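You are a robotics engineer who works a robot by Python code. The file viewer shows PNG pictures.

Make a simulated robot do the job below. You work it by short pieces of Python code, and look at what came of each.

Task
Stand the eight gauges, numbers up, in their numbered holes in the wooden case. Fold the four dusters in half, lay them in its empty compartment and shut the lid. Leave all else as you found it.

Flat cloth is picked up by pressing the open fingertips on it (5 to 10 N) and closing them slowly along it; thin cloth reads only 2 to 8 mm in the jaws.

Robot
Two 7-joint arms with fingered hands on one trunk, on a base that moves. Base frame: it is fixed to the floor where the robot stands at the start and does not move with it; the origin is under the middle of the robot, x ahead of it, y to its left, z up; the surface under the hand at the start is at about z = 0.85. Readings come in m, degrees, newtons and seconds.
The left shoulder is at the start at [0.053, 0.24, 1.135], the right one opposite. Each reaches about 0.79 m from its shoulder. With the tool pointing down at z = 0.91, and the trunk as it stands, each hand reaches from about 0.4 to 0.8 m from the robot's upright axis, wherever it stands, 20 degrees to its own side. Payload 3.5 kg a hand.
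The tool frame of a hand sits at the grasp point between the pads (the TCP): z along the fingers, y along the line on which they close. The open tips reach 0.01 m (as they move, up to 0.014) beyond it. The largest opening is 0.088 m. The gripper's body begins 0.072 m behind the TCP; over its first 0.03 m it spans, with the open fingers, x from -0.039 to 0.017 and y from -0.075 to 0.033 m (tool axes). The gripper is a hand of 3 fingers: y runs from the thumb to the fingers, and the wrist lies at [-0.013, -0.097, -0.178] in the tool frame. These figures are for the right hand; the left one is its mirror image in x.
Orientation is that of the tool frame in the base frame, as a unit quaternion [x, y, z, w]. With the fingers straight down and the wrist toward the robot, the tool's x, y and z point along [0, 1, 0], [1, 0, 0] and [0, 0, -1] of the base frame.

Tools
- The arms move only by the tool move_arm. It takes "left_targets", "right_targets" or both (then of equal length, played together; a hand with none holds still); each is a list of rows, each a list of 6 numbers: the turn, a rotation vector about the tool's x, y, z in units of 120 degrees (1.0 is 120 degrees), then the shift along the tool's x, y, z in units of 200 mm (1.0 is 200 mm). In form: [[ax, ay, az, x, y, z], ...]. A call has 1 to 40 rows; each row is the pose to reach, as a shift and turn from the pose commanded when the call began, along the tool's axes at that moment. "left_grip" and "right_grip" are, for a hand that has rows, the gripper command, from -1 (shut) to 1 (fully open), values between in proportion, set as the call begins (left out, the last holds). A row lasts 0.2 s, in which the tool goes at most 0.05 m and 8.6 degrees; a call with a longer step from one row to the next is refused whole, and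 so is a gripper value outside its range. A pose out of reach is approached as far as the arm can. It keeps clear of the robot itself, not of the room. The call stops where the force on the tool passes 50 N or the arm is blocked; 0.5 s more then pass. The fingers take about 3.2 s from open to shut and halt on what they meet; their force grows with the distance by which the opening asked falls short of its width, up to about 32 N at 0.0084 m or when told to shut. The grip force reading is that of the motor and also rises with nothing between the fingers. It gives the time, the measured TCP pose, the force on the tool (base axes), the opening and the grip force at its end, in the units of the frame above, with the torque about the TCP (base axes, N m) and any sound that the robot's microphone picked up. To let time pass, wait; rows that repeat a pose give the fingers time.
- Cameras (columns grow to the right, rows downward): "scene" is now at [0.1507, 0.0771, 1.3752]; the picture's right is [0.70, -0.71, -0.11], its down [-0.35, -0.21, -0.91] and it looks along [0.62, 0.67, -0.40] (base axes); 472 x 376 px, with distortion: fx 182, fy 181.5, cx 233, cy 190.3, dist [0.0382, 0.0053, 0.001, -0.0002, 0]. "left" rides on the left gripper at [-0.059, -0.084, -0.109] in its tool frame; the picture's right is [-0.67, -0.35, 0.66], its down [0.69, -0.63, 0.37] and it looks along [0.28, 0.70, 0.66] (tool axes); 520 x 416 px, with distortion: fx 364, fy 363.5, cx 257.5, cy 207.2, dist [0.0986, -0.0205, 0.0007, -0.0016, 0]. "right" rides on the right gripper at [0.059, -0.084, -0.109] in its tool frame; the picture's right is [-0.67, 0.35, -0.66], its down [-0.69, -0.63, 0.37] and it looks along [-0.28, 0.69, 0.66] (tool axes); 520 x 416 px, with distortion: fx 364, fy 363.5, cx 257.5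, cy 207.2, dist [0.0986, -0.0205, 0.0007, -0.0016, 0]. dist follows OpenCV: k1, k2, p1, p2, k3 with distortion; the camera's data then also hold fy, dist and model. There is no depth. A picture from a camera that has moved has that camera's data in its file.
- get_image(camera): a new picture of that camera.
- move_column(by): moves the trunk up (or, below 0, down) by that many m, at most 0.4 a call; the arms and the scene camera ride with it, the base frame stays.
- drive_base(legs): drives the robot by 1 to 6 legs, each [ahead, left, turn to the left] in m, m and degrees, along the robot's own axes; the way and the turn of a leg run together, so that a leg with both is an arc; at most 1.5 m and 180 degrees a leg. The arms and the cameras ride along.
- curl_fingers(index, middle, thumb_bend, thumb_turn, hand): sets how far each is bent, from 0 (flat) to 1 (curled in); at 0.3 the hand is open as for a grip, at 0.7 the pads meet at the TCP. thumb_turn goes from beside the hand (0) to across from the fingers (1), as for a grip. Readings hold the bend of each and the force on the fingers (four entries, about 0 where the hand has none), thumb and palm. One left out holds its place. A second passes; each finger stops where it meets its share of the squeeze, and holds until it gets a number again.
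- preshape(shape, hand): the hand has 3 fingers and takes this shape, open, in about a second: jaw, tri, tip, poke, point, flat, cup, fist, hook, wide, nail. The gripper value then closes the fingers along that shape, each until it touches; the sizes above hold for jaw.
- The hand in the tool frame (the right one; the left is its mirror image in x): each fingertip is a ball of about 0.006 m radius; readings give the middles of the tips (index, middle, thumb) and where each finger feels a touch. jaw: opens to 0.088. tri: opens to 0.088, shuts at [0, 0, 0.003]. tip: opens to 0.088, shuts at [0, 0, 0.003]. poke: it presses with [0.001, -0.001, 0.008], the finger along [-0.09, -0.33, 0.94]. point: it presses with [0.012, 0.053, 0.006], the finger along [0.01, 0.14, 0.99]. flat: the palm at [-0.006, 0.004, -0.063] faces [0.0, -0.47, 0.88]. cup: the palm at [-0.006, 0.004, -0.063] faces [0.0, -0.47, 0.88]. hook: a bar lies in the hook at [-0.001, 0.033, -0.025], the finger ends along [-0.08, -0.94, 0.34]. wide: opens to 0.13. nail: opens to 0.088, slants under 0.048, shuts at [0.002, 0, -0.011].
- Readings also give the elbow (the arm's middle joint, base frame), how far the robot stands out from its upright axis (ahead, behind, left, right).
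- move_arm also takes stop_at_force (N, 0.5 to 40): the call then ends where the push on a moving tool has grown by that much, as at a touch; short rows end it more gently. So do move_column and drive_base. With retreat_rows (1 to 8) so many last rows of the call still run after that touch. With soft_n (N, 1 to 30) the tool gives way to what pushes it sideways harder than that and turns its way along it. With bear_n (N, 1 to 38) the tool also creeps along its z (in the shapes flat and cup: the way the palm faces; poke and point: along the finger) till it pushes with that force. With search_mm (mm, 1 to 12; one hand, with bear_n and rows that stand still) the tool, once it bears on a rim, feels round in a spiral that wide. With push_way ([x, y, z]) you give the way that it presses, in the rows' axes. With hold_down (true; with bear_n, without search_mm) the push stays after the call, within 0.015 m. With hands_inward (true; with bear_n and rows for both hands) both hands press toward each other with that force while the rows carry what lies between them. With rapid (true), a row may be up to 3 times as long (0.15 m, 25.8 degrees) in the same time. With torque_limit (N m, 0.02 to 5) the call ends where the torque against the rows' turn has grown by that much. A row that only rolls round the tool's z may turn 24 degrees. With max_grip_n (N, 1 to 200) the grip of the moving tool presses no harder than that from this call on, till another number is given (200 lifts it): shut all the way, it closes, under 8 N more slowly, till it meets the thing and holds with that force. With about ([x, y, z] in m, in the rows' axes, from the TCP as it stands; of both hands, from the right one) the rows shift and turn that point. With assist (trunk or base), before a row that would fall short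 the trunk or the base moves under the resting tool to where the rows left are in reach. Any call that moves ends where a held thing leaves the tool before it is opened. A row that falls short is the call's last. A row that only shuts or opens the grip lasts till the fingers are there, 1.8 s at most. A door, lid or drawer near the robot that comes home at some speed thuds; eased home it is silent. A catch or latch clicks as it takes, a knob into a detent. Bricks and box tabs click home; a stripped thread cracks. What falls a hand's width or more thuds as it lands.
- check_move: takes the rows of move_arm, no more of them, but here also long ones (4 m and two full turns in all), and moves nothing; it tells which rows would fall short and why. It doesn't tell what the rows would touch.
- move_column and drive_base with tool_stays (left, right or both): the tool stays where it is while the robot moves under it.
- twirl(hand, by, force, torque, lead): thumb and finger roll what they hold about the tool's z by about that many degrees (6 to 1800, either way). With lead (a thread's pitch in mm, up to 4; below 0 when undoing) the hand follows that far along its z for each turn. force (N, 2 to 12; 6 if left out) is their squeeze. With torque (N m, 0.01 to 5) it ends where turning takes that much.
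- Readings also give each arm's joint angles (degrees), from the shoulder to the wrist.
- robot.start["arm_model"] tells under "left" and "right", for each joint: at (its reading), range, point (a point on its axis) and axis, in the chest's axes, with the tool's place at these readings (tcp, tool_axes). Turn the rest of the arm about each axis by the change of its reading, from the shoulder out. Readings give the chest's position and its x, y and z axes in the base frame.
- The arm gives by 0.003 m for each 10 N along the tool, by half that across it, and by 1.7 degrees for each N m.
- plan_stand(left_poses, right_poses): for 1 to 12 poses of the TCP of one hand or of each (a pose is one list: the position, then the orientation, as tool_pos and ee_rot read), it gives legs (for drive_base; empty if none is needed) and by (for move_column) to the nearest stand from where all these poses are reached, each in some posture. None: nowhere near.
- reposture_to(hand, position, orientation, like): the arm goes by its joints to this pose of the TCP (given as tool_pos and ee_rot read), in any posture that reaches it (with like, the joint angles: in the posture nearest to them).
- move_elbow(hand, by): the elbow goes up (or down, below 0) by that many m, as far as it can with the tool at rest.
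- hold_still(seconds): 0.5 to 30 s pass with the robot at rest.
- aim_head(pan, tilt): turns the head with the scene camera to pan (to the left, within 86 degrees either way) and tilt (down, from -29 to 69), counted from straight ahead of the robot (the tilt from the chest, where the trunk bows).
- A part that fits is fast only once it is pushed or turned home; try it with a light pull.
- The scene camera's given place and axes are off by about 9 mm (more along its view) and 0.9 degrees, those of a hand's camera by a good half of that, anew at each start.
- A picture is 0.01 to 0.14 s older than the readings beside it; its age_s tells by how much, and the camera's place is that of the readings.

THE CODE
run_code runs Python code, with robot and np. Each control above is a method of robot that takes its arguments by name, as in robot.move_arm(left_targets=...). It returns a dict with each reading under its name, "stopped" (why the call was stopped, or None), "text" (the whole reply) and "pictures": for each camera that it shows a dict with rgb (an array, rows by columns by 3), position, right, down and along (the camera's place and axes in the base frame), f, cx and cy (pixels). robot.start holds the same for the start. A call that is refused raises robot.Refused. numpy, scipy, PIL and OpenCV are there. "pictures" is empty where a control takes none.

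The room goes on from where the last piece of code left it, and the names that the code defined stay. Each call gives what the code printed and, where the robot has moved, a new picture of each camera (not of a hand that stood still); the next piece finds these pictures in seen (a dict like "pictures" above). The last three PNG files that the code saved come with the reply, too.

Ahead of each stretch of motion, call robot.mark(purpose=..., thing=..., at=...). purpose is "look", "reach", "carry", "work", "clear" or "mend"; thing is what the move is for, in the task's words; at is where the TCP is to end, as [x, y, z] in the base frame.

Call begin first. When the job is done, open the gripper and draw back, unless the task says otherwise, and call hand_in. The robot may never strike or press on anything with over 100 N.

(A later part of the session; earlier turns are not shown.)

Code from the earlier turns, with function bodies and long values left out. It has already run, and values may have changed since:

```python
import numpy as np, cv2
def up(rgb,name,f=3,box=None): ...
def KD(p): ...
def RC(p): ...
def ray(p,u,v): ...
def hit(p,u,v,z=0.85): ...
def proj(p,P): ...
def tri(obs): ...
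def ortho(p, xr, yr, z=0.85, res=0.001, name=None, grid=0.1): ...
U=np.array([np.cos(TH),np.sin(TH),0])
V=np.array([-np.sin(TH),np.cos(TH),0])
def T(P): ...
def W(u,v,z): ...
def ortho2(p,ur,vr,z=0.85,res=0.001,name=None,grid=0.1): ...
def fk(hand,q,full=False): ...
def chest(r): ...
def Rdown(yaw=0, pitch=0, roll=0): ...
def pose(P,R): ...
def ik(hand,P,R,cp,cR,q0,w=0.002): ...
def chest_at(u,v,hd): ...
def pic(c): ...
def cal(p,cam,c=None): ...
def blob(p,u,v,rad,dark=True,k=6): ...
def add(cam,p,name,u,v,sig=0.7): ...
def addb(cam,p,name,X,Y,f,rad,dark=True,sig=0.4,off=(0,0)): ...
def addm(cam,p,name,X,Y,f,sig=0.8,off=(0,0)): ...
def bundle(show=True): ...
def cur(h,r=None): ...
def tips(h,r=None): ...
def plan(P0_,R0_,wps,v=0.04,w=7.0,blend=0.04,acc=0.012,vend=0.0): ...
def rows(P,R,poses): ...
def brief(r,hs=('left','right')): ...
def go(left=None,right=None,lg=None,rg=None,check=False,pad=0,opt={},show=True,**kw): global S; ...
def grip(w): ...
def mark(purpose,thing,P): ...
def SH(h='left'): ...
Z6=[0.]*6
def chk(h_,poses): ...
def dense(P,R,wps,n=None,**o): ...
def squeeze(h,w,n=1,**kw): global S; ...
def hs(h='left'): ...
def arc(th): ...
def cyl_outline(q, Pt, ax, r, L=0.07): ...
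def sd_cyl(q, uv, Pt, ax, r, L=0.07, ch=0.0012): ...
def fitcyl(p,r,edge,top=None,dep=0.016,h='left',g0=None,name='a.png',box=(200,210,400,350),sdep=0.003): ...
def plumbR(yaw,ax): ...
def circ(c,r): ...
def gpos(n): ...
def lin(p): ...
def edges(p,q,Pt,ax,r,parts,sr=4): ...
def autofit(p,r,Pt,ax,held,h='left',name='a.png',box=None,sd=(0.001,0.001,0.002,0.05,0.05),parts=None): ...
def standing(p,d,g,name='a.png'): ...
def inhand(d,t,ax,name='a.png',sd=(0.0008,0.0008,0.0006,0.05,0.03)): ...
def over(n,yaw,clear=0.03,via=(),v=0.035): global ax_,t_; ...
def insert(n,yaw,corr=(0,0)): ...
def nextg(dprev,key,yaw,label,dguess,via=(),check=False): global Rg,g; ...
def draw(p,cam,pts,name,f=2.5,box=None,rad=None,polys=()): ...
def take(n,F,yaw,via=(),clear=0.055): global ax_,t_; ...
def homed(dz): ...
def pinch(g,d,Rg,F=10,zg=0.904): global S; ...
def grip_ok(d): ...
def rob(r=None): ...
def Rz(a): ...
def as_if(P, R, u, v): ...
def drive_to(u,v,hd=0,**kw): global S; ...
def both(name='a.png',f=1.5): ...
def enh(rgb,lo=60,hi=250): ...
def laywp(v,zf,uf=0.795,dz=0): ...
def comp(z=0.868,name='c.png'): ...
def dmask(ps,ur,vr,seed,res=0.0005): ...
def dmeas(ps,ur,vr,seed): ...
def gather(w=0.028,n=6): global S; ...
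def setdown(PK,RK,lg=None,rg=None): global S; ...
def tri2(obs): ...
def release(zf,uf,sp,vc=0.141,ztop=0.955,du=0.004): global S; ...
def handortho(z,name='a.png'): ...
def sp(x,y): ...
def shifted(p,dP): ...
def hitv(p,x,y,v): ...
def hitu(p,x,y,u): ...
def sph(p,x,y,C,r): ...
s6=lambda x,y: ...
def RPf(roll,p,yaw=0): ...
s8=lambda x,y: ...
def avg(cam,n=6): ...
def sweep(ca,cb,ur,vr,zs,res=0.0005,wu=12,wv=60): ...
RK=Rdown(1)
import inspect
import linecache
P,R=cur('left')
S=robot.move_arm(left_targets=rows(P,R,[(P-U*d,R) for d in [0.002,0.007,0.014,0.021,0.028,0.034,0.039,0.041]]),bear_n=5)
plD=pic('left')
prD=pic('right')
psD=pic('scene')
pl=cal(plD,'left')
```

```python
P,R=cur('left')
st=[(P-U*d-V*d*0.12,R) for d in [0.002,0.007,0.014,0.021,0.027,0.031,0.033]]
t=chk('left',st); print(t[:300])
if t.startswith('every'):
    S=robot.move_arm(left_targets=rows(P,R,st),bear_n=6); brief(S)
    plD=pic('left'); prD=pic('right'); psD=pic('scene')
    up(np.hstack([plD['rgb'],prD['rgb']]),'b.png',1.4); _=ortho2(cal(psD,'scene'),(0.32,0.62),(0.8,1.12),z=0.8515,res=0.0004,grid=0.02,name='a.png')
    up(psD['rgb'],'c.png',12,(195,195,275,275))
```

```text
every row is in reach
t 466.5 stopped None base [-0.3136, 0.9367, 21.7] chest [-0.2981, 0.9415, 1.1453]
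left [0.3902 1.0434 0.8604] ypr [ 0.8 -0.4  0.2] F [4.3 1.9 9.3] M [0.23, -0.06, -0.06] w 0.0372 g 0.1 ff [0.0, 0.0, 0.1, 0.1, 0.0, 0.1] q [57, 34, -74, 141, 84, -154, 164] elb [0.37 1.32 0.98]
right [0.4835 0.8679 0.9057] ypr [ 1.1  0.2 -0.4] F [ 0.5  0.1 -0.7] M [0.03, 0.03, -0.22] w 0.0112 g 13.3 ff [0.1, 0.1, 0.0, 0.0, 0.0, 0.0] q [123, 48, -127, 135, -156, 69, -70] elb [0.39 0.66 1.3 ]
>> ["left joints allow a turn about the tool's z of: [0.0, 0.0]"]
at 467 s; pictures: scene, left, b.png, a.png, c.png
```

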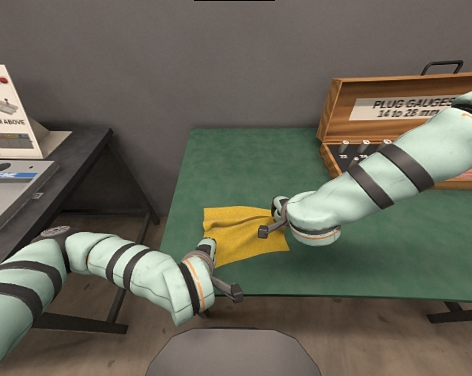

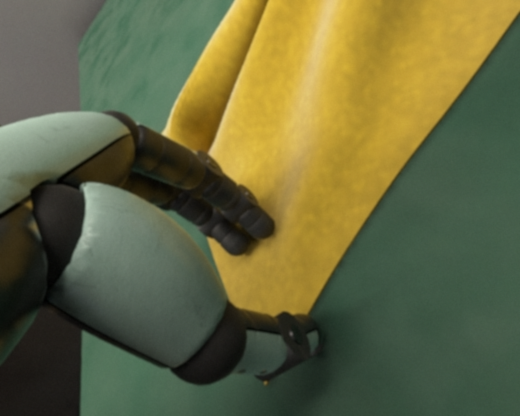

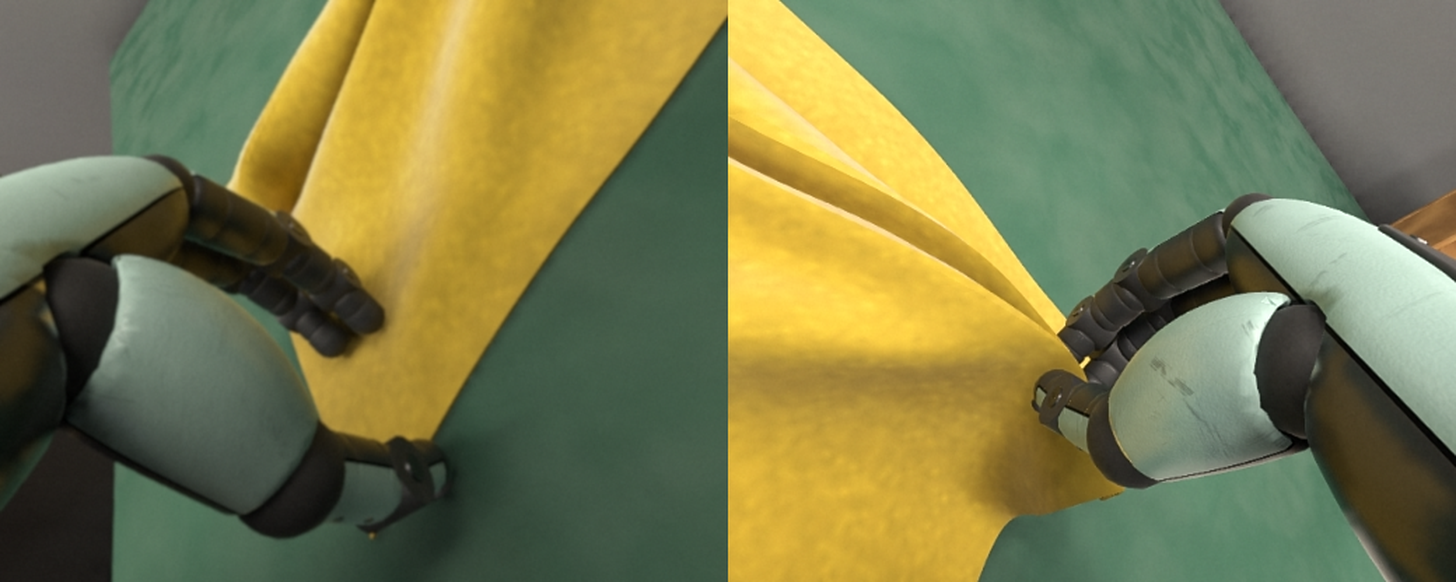

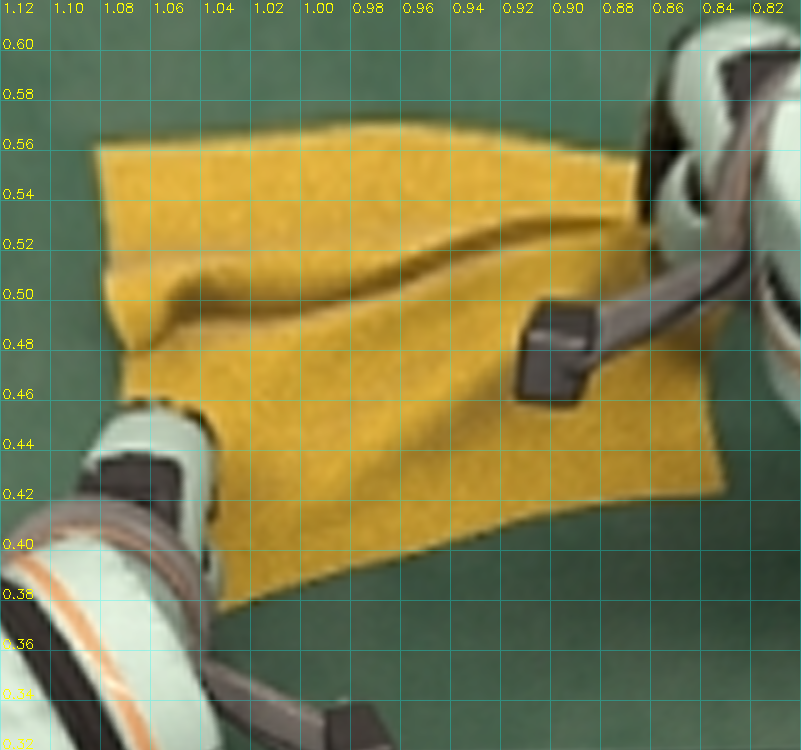

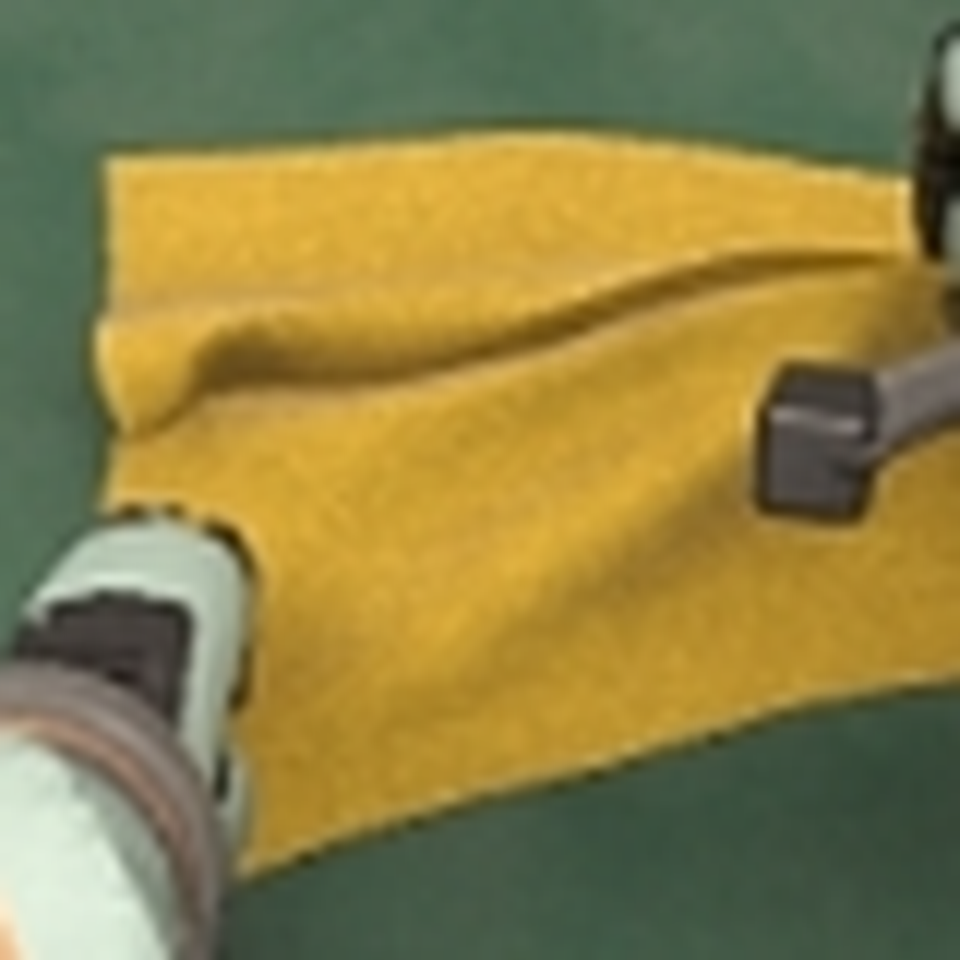

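```python
mark('reach','yellow duster',W(0.474,1.045,0.864))
go(left=[(W(0.392,1.044,0.885),RK,0.012),(W(0.44,1.045,0.905),None,0.02),(W(0.472,1.045,0.902),None,0.015)],lg=grip(0.038),opt=dict(v=0.02,acc=0.006,blend=0.015))
plE=pic('left'); prE=pic('right'); psE=pic('scene')
up(plE['rgb'],'b.png',2); _=ortho2(cal(psE,'scene'),(0.32,0.62),(0.8,1.12),z=0.8515,res=0.0004,grid=0.02,name='a.png')
_=ortho2(cal(plE,'left'),(0.40,0.60),(0.92,1.10),z=0.8515,res=0.00025,grid=0.02,name='c.png')
```

```text
t 468.8 stopped None base [-0.3136, 0.9367, 21.7] chest [-0.2975, 0.9415, 1.1447]
left [0.4704 1.0447 0.8996] ypr [ 1.2  0.5 -0.3] F [-1.3  0.3 -0.4] M [0.05, -0.34, -0.07] w 0.0377 g 0.0 ff [0.0, 0.0, 0.1, 0.0, 0.0, 0.0] q [68, 41, -66, 132, 82, -131, 142] elb [0.4  1.34 1.05]
>> ["left joints allow a turn about the tool's z of: [330.0, -10.0]"]
at 469 s; pictures: scene, left, b.png, a.png, c.png
```

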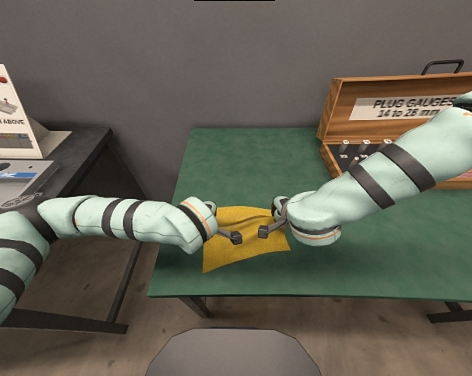

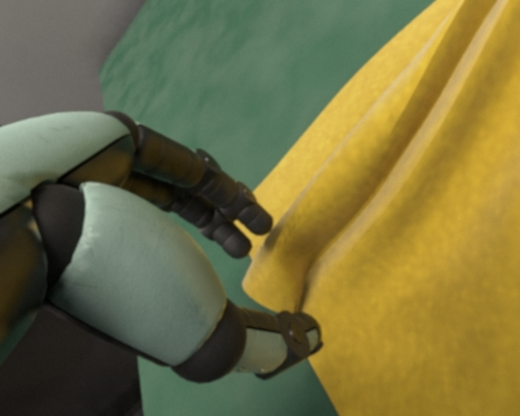

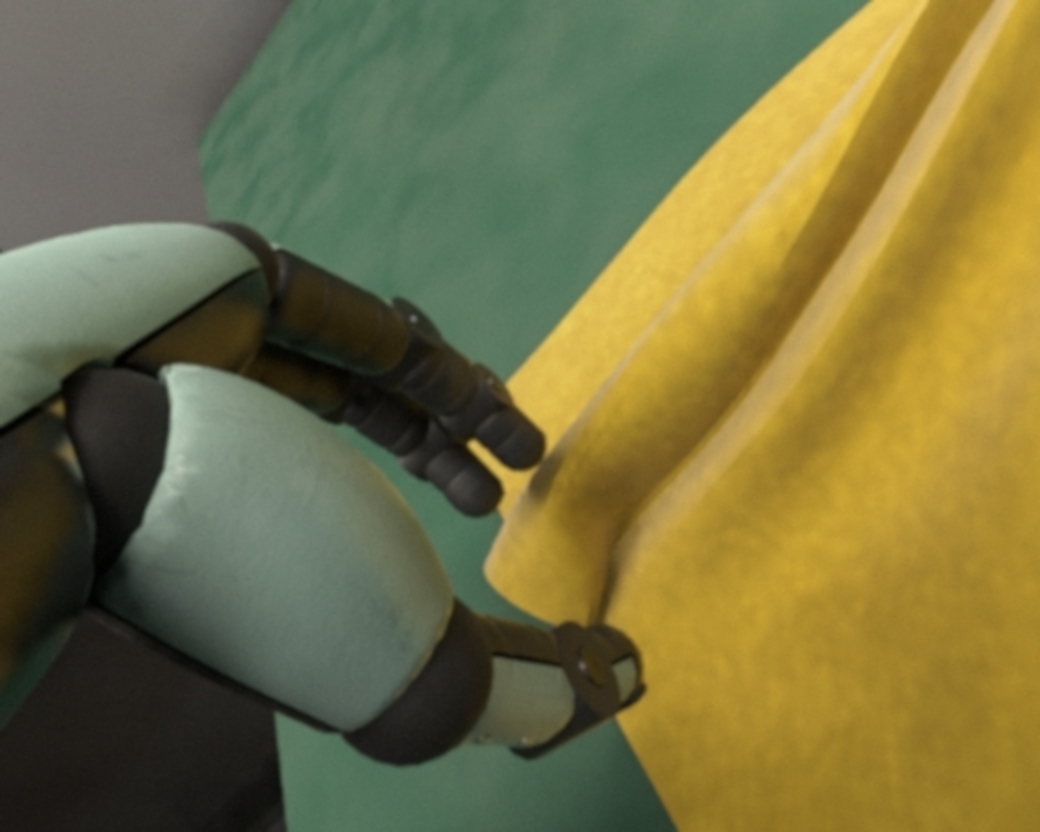

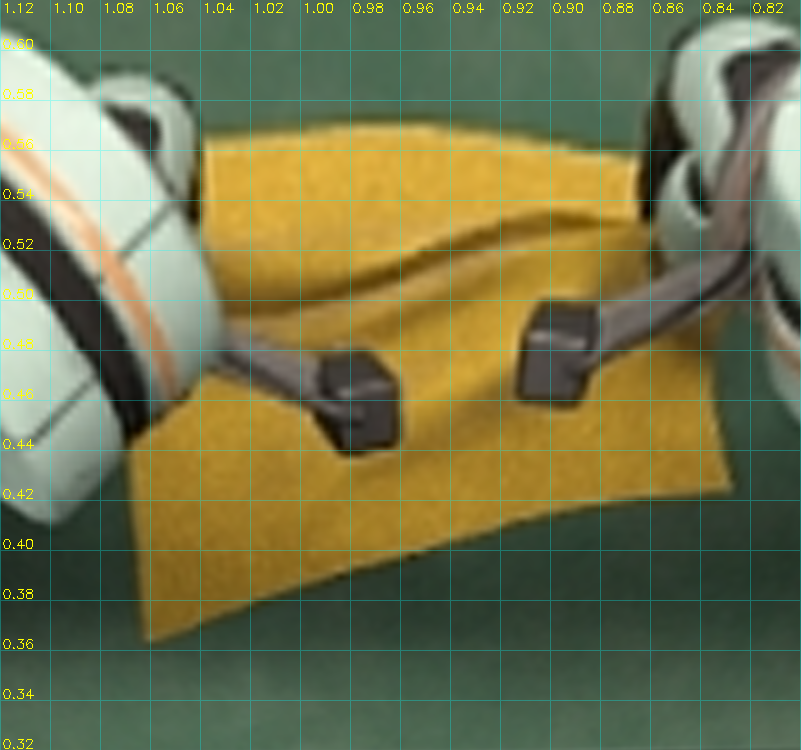

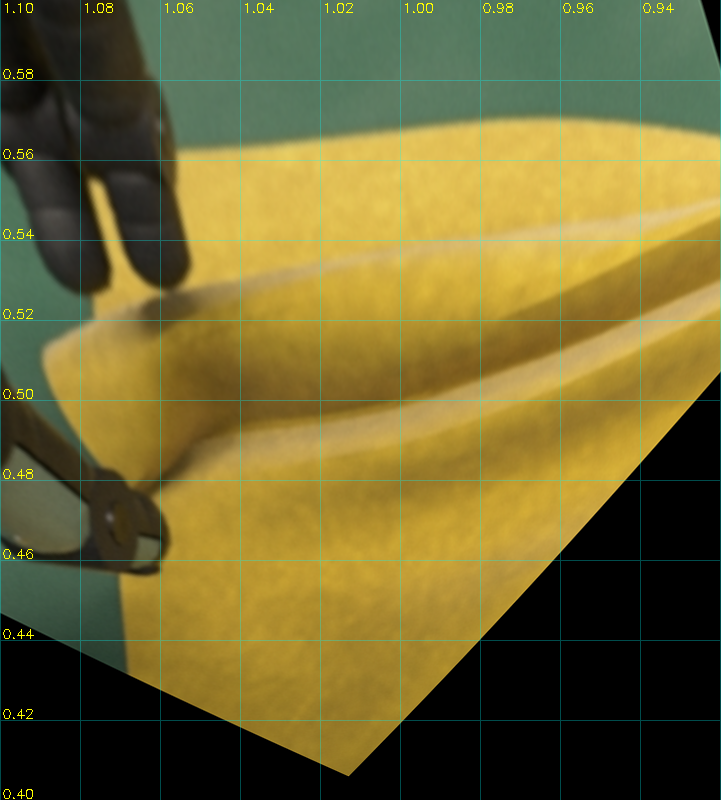

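```python
pl=cal(plE,'left'); ps=cal(psD,'scene'); s12=lambda x,y:(195+x/12-.5,195+y/12-.5)
X,e=tri([(pl,242.5,284),(ps,*s12(97,345))]); print('apex',np.round(T(X),4),e)
for nm,(x,y) in dict(apex=(242.5,284),f1=(250,296),f2=(262,304),f3=(278,311),b1=(246,272),b2=(251,258)).items():
    print(nm,[np.round(T(hitv(pl,x,y,v)),3).tolist() for v in (1.068,1.072,1.076)])
# ridge at the pinch's v: silhouette cut with planes
for x,y in ((262,245),(280,220),(300,192)):
    print((x,y),[np.round(T(hit(pl,x,y,z)),3).tolist() for z in(0.87,0.88,0.89)])
for x,y in ((200,305),(280,300),(400,290)):
    print((x,y),[np.round(T(hit(ps,*s12(x,y),z)),3).tolist() for z in(0.86,0.87,0.88,0.89)])
up((plE['rgb']/255.)**1.2*255,'a.png',6,(220,170,400,350))
```

```text
apex [0.4922 1.0731 0.8751] [array([0.6, 2.4]), array([ 0.2, -0.4])]
apex [[0.488, 1.068, 0.883], [0.492, 1.072, 0.877], [0.497, 1.076, 0.87]]
f1 [[0.481, 1.068, 0.88], [0.486, 1.072, 0.874], [0.49, 1.076, 0.868]]
f2 [[0.479, 1.068, 0.874], [0.483, 1.072, 0.867], [0.487, 1.076, 0.86]]
f3 [[0.477, 1.068, 0.863], [0.482, 1.072, 0.856], [0.486, 1.076, 0.848]]
b1 [[0.497, 1.068, 0.876], [0.502, 1.072, 0.869], [0.507, 1.076, 0.863]]
b2 [[0.51, 1.068, 0.866], [0.515, 1.072, 0.859], [0.521, 1.076, 0.852]]
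(262, 245) [[0.508, 1.057, 0.87], [0.499, 1.052, 0.88], [0.49, 1.047, 0.89]]
(280, 220) [[0.511, 1.041, 0.87], [0.503, 1.038, 0.88], [0.494, 1.034, 0.89]]
(300, 192) [[0.516, 1.025, 0.87], [0.507, 1.022, 0.88], [0.497, 1.019, 0.89]]
(200, 305) [[0.511, 1.052, 0.86], [0.505, 1.05, 0.87], [0.499, 1.049, 0.88], [0.493, 1.047, 0.89]]
(280, 300) [[0.513, 1.031, 0.86], [0.507, 1.031, 0.87], [0.501, 1.03, 0.88], [0.495, 1.029, 0.89]]
(400, 290) [[0.516, 1.001, 0.86], [0.51, 1.001, 0.87], [0.504, 1.0, 0.88], [0.498, 1.0, 0.89]]
at 469 s; pictures: a.png
```

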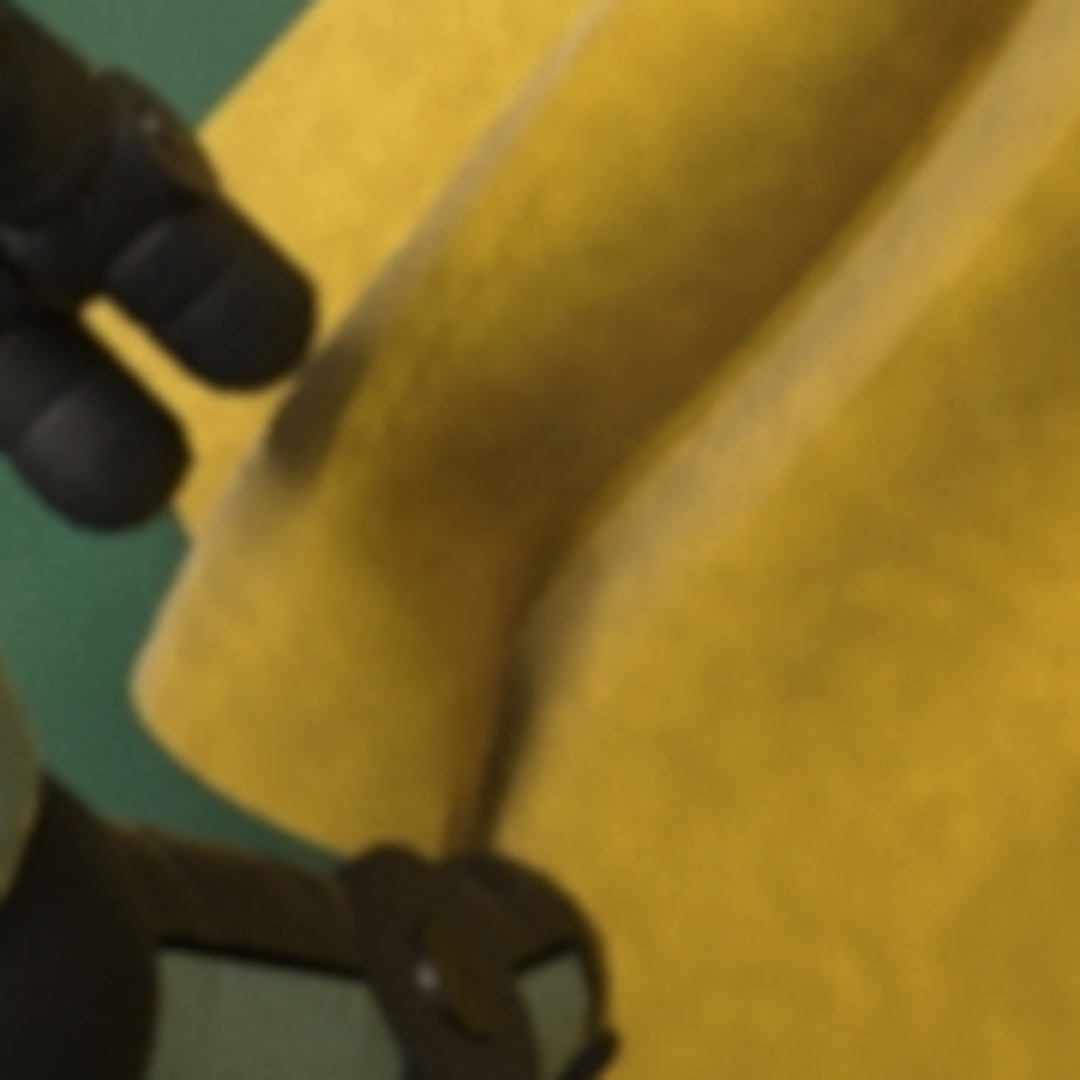

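```python
mark('mend','yellow duster',W(0.59,1.046,0.861))
go(left=[(W(0.532,1.051,0.902),RK,0.02),(W(0.532,1.052,0.8625),RK,0.009)],lg=grip(0.014),opt=dict(v=0.02,acc=0.006,blend=0.012),show=False)
S=robot.move_arm(left_targets=[Z6]*4,bear_n=7); brief(S,['left'])
a=pic('left')['rgb']
P,R=cur('left')
S=robot.move_arm(left_targets=rows(P,R,[(P+U*d-V*d*0.12,R) for d in [0.002,0.006,0.012,0.018,0.024,0.030,0.036,0.042,0.046,0.048]]),bear_n=7); brief(S)
plD=pic('left'); prD=pic('right'); psD=pic('scene')
up(np.hstack([a,plD['rgb']]),'b.png',1.4); _=ortho2(cal(psD,'scene'),(0.32,0.62),(0.8,1.12),z=0.8515,res=0.0004,grid=0.02,name='a.png')
up(prD['rgb'],'c.png',1.5)
```

```text
t 472.4 stopped None base [-0.3136, 0.9367, 21.7] chest [-0.2983, 0.9412, 1.1448]
left [0.5318 1.0516 0.8607] ypr [ 1.2 -0.3 -0. ] F [-0.2  1.2  8.1] M [-0.18, -0.07, -0.1] w 0.0138 g 0.0 ff [0.1, 0.0, 0.1, 0.0, 0.0, 0.1] q [62, 40, -64, 118, 66, -113, 121] elb [0.38 1.35 1.02]
>> ["left joints allow a turn about the tool's z of: [320.0, -30.0]"]
t 474.9 stopped None base [-0.3136, 0.9367, 21.7] chest [-0.2985, 0.9412, 1.1447]
left [0.5799 1.0453 0.861 ] ypr [ 1.1  0.1 -0.1] F [-1.   1.2  9.6] M [-0.08, -0.08, -0.02] w 0.0138 g 0.1 ff [0.0, 0.0, 0.0, 0.0, 0.0, 0.0] q [65, 38, -62, 107, 64, -105, 112] elb [0.39 1.33 1.03]
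right [0.483  0.8678 0.9059] ypr [ 1.1  0.2 -0.4] F [ 0.6 -0.7  0.6] M [0.08, 0.16, -0.13] w 0.0112 g 13.0 ff [0.0, 0.0, 0.0, 0.0, 0.0, 0.0] q [123, 48, -127, 135, -156, 69, -70] elb [0.39 0.66 1.3 ]
>> ["left joints allow a turn about the tool's z of: [300.0, -40.0]"]
at 475 s; pictures: scene, left, b.png, a.png, c.png
```

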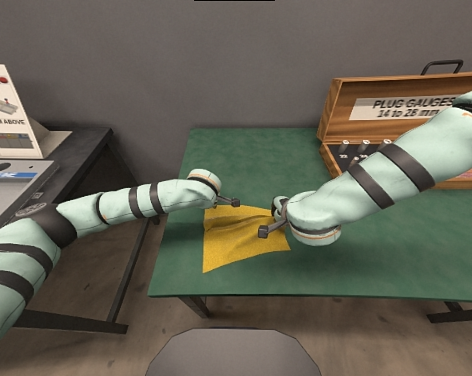

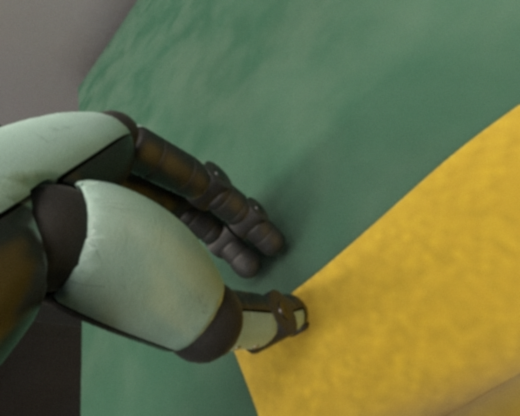

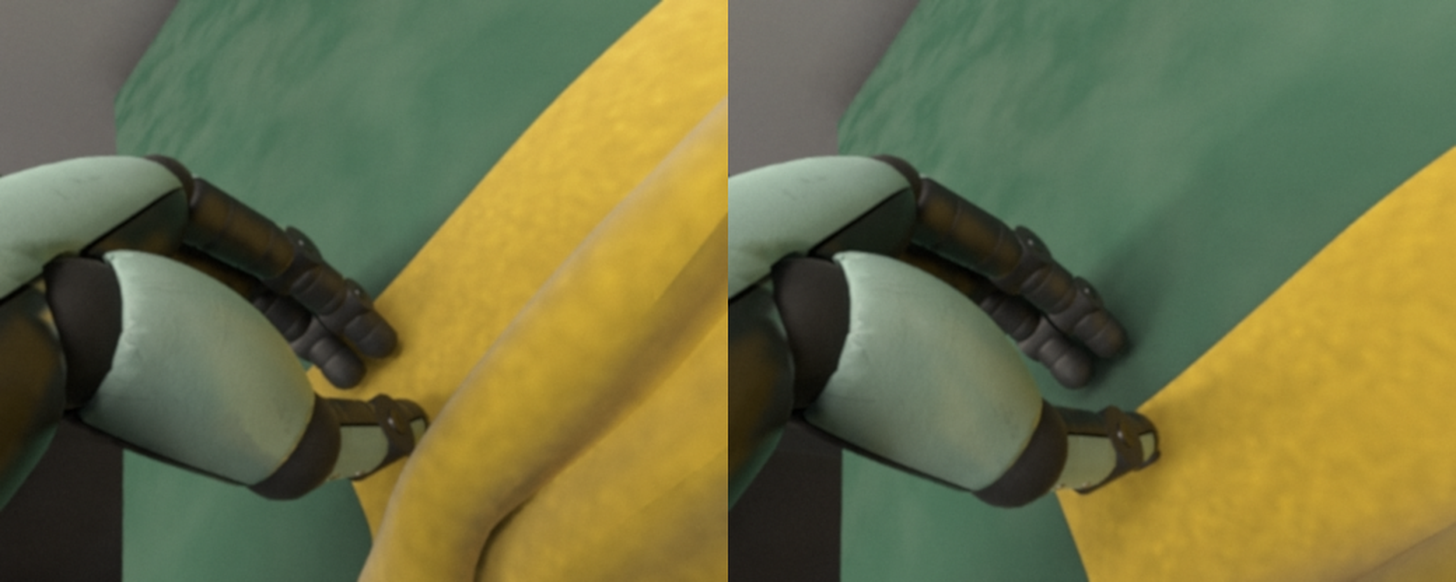

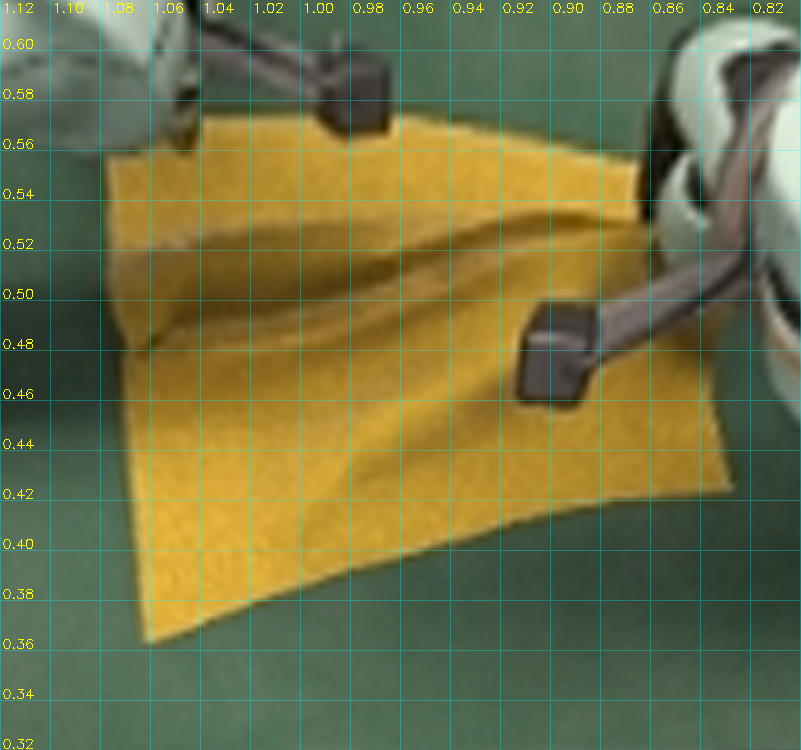

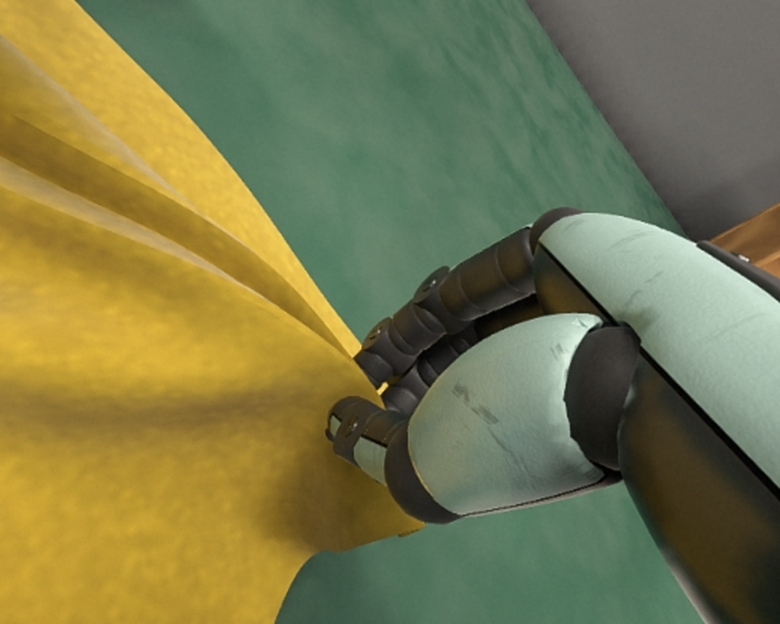

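```python
mark('reach','yellow duster',W(0.492,1.047,0.862))
go(left=[(W(0.578,1.0455,0.885),RK,0.012),(W(0.53,1.047,0.903),None,0.02),(W(0.486,1.047,0.897),None,0.015)],lg=grip(0.032),opt=dict(v=0.02,acc=0.006,blend=0.015))
plE=pic('left'); prE=pic('right'); psE=pic('scene')
up((plE['rgb']/255.)**1.2*255,'b.png',4,(200,140,440,416))
_=ortho2(cal(plE,'left'),(0.42,0.60),(0.92,1.10),z=0.8515,res=0.00025,grid=0.02,name='c.png')
up(psD['rgb'],'a.png',12,(195,195,275,275))
```

```text
t 477.3 stopped None base [-0.3136, 0.9367, 21.7] chest [-0.2975, 0.9416, 1.1447]
left [0.4861 1.0478 0.8925] ypr [ 0.7 -0.4 -0. ] F [1.4 1.3 1.1] M [-0.17, 0.26, -0.42] w 0.0307 g 0.1 ff [0.0, 0.0, 0.0, 0.1, 0.1, 0.0] q [66, 41, -65, 129, 77, -127, 136] elb [0.39 1.34 1.04]
>> ["left joints allow a turn about the tool's z of: [330.0, -20.0]"]
at 477 s; pictures: scene, left, b.png, c.png, a.png
```

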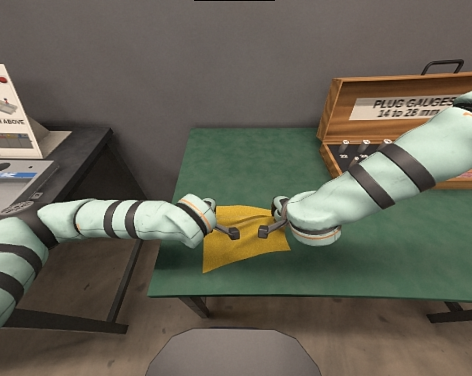

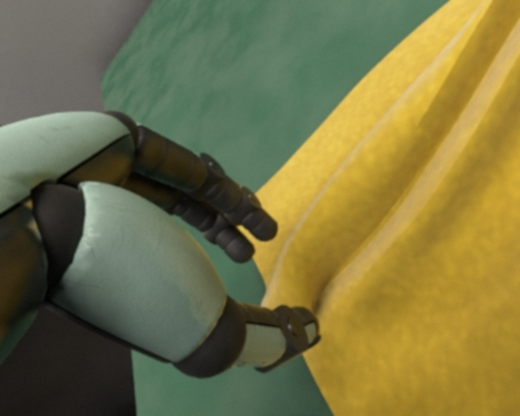

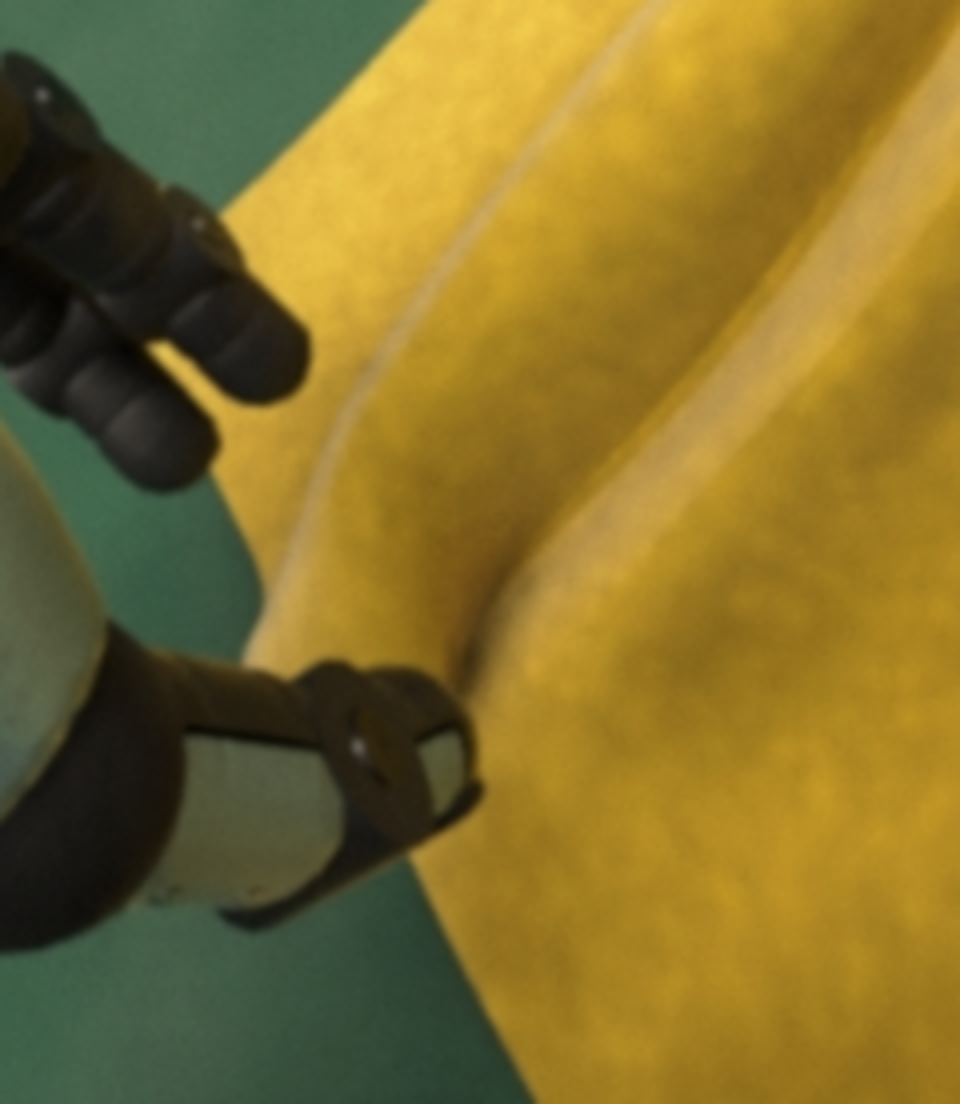

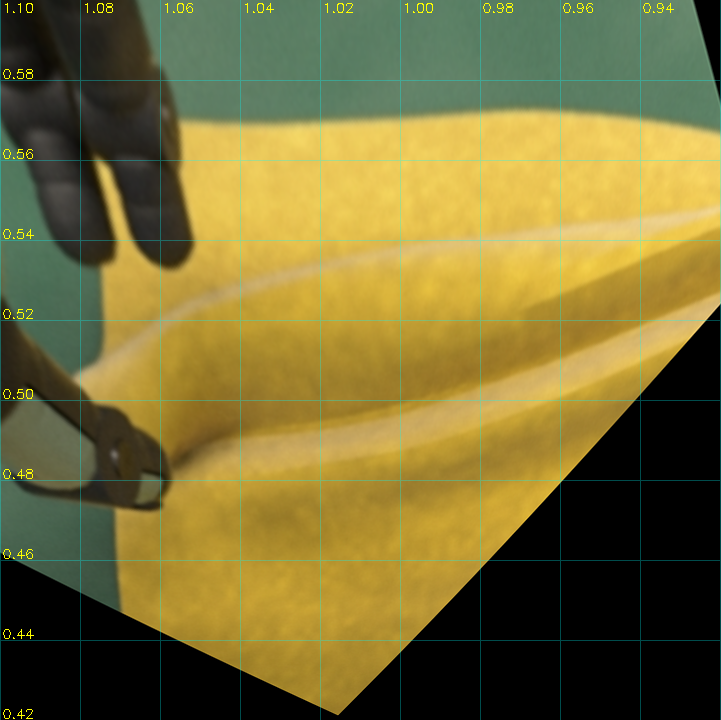

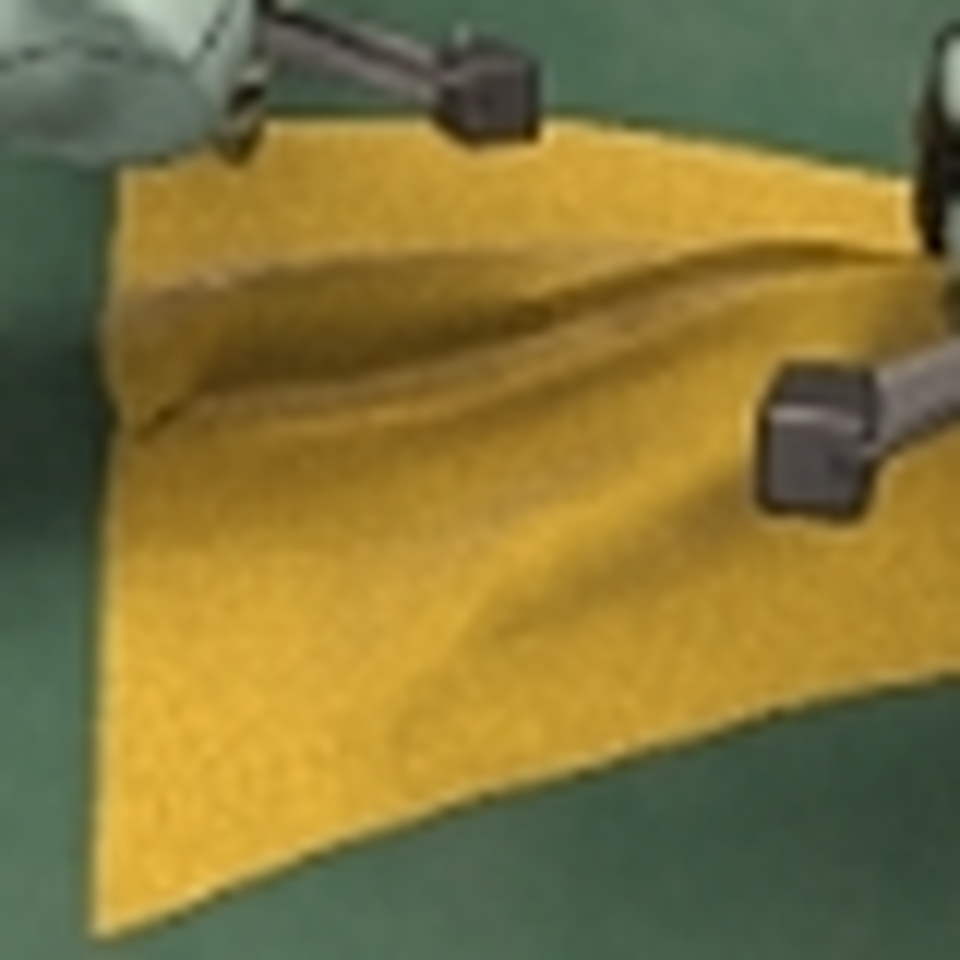

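```python
go(left=[(W(0.481,1.047,0.882),RK,0.008),(W(0.494,1.047,0.8625),RK,0.006)],lg=grip(0.034),opt=dict(v=0.008,acc=0.004,blend=0.005),show=False)
S=robot.move_arm(left_targets=[Z6]*4,bear_n=8); brief(S,['left'])
plE=pic('left'); psE=pic('scene')
up((plE['rgb']/255.)**1.2*255,'b.png',2.2)
_=ortho2(cal(plE,'left'),(0.42,0.60),(0.92,1.10),z=0.8515,res=0.00025,grid=0.02,name='c.png')
_=ortho2(cal(psE,'scene'),(0.32,0.62),(0.8,1.12),z=0.8515,res=0.0004,grid=0.02,name='a.png')
```

```text
t 480.3 stopped None base [-0.3136, 0.9367, 21.7] chest [-0.2983, 0.9411, 1.1447]
left [0.494  1.0469 0.8604] ypr [ 1.   0.2 -0. ] F [-0.7  0.8  7.6] M [-0.09, 0.05, -0.1] w 0.0351 g 0.1 ff [0.0, 0.1, 0.1, 0.0, 0.0, 0.0] q [62, 40, -67, 125, 69, -121, 130] elb [0.38 1.34 1.02]
>> ["left joints allow a turn about the tool's z of: [330.0, -20.0]"]
at 480 s; pictures: scene, left, b.png, c.png, a.png
```

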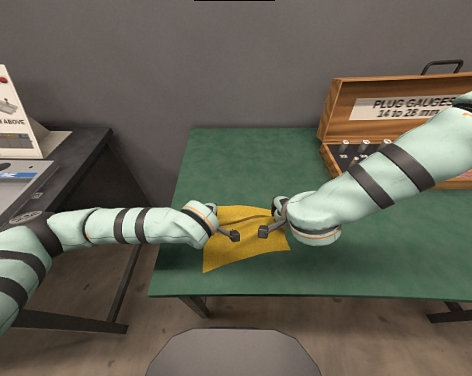

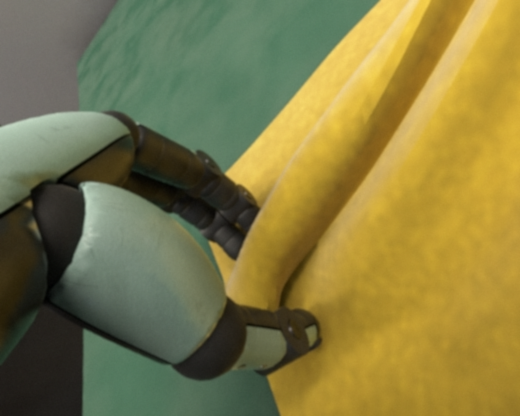

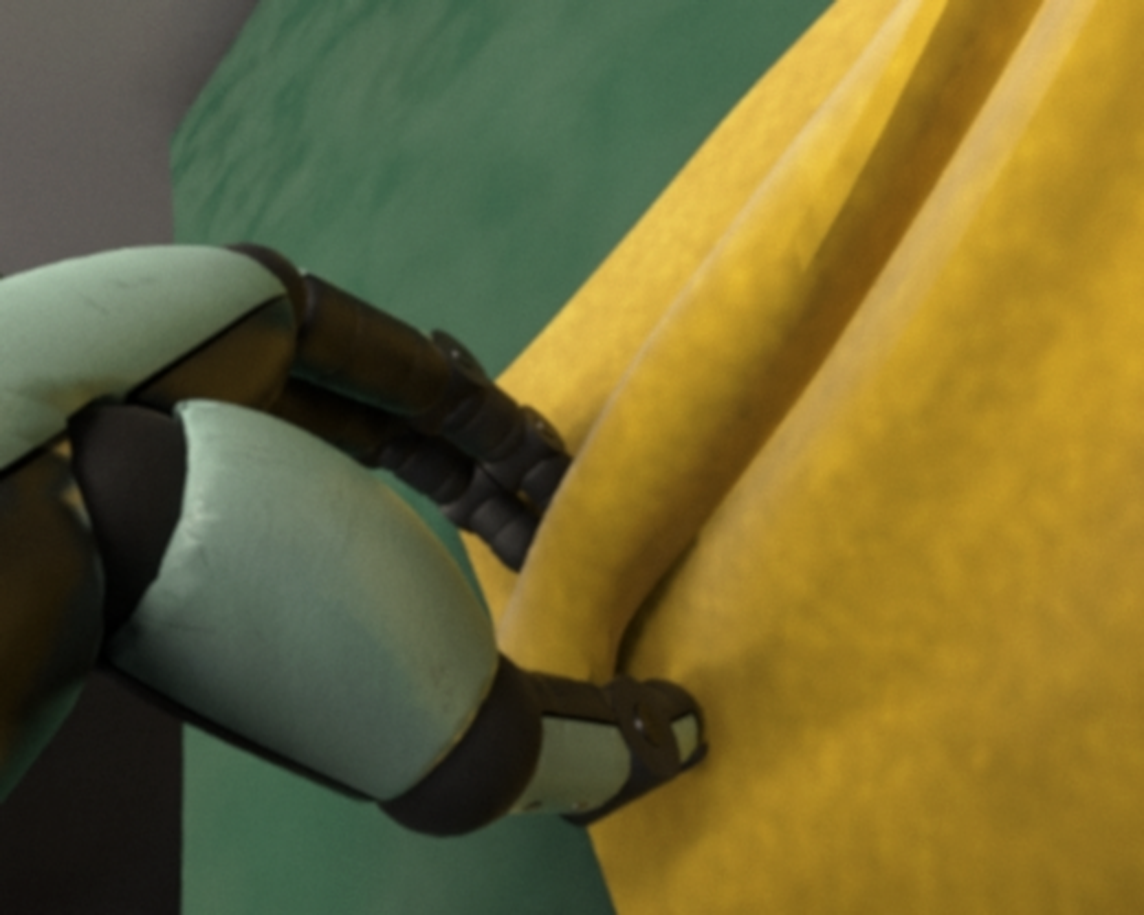

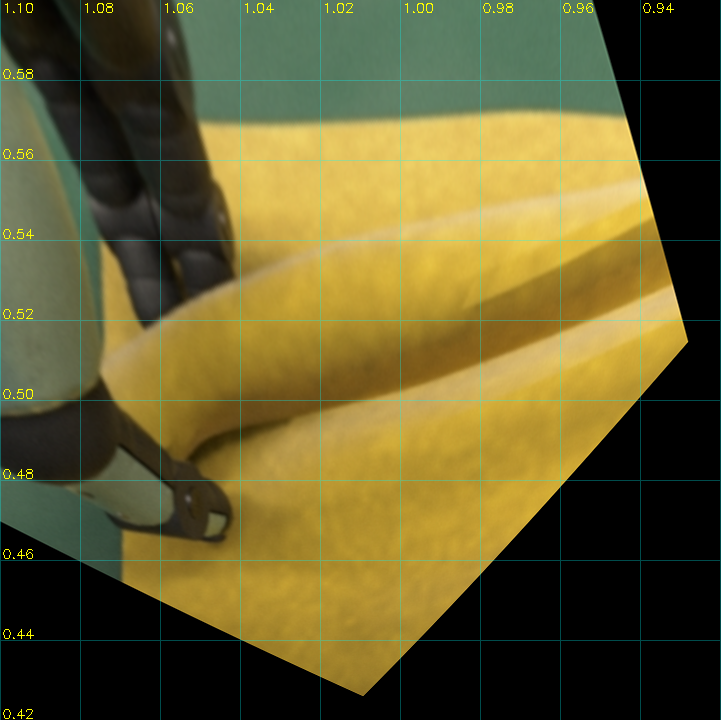

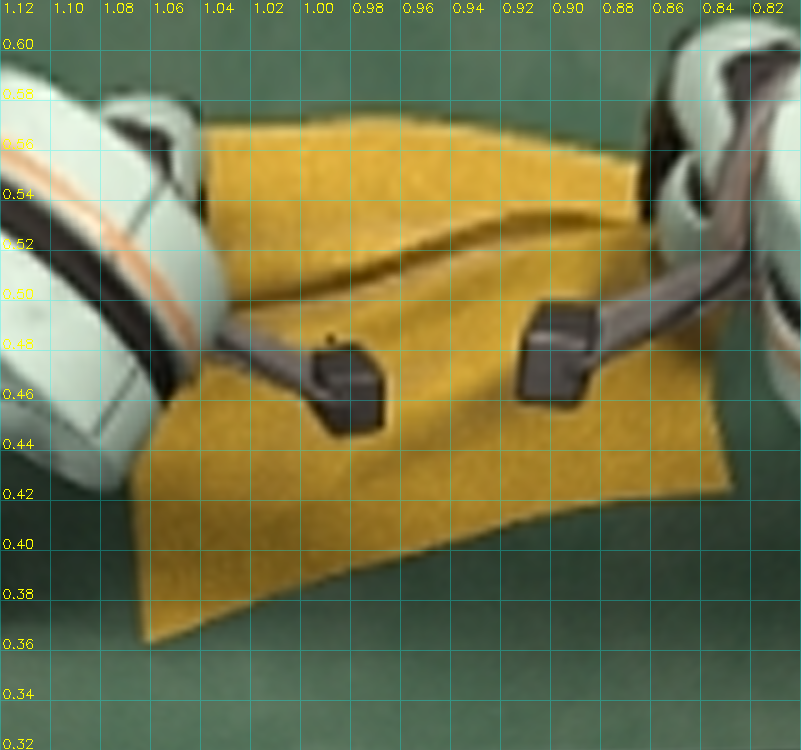

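```python
mark('work','yellow duster',W(0.468,1.047,0.865))
go(left=[(W(0.4935,1.047,0.8648),RK,0.003),(W(0.468,1.046,0.8648),RK,0.005)],opt=dict(v=0.005,acc=0.003,blend=0.002))
plE=pic('left'); psE=pic('scene')
up((plE['rgb']/255.)**1.2*255,'b.png',2.2)
_=ortho2(cal(plE,'left'),(0.40,0.60),(0.92,1.10),z=0.8515,res=0.00025,grid=0.02,name='c.png')
_=ortho2(cal(psE,'scene'),(0.32,0.62),(0.8,1.12),z=0.8515,res=0.0004,grid=0.02,name='a.png')
```

```text
t 482.3 stopped None base [-0.3136, 0.9367, 21.7] chest [-0.2975, 0.9415, 1.1448]
left [0.4679 1.0462 0.8627] ypr [ 1.   0.2 -0.1] F [0.9 1.1 0.1] M [-0.11, 0.05, -0.03] w 0.0343 g 0.0 ff [0.1, 0.0, 0.0, 0.0, 0.1, 0.0] q [62, 40, -68, 130, 72, -127, 138] elb [0.38 1.34 1.01]
>> ["left joints allow a turn about the tool's z of: [280.0, -10.0]"]
at 482 s; pictures: scene, left, b.png, c.png, a.png
```

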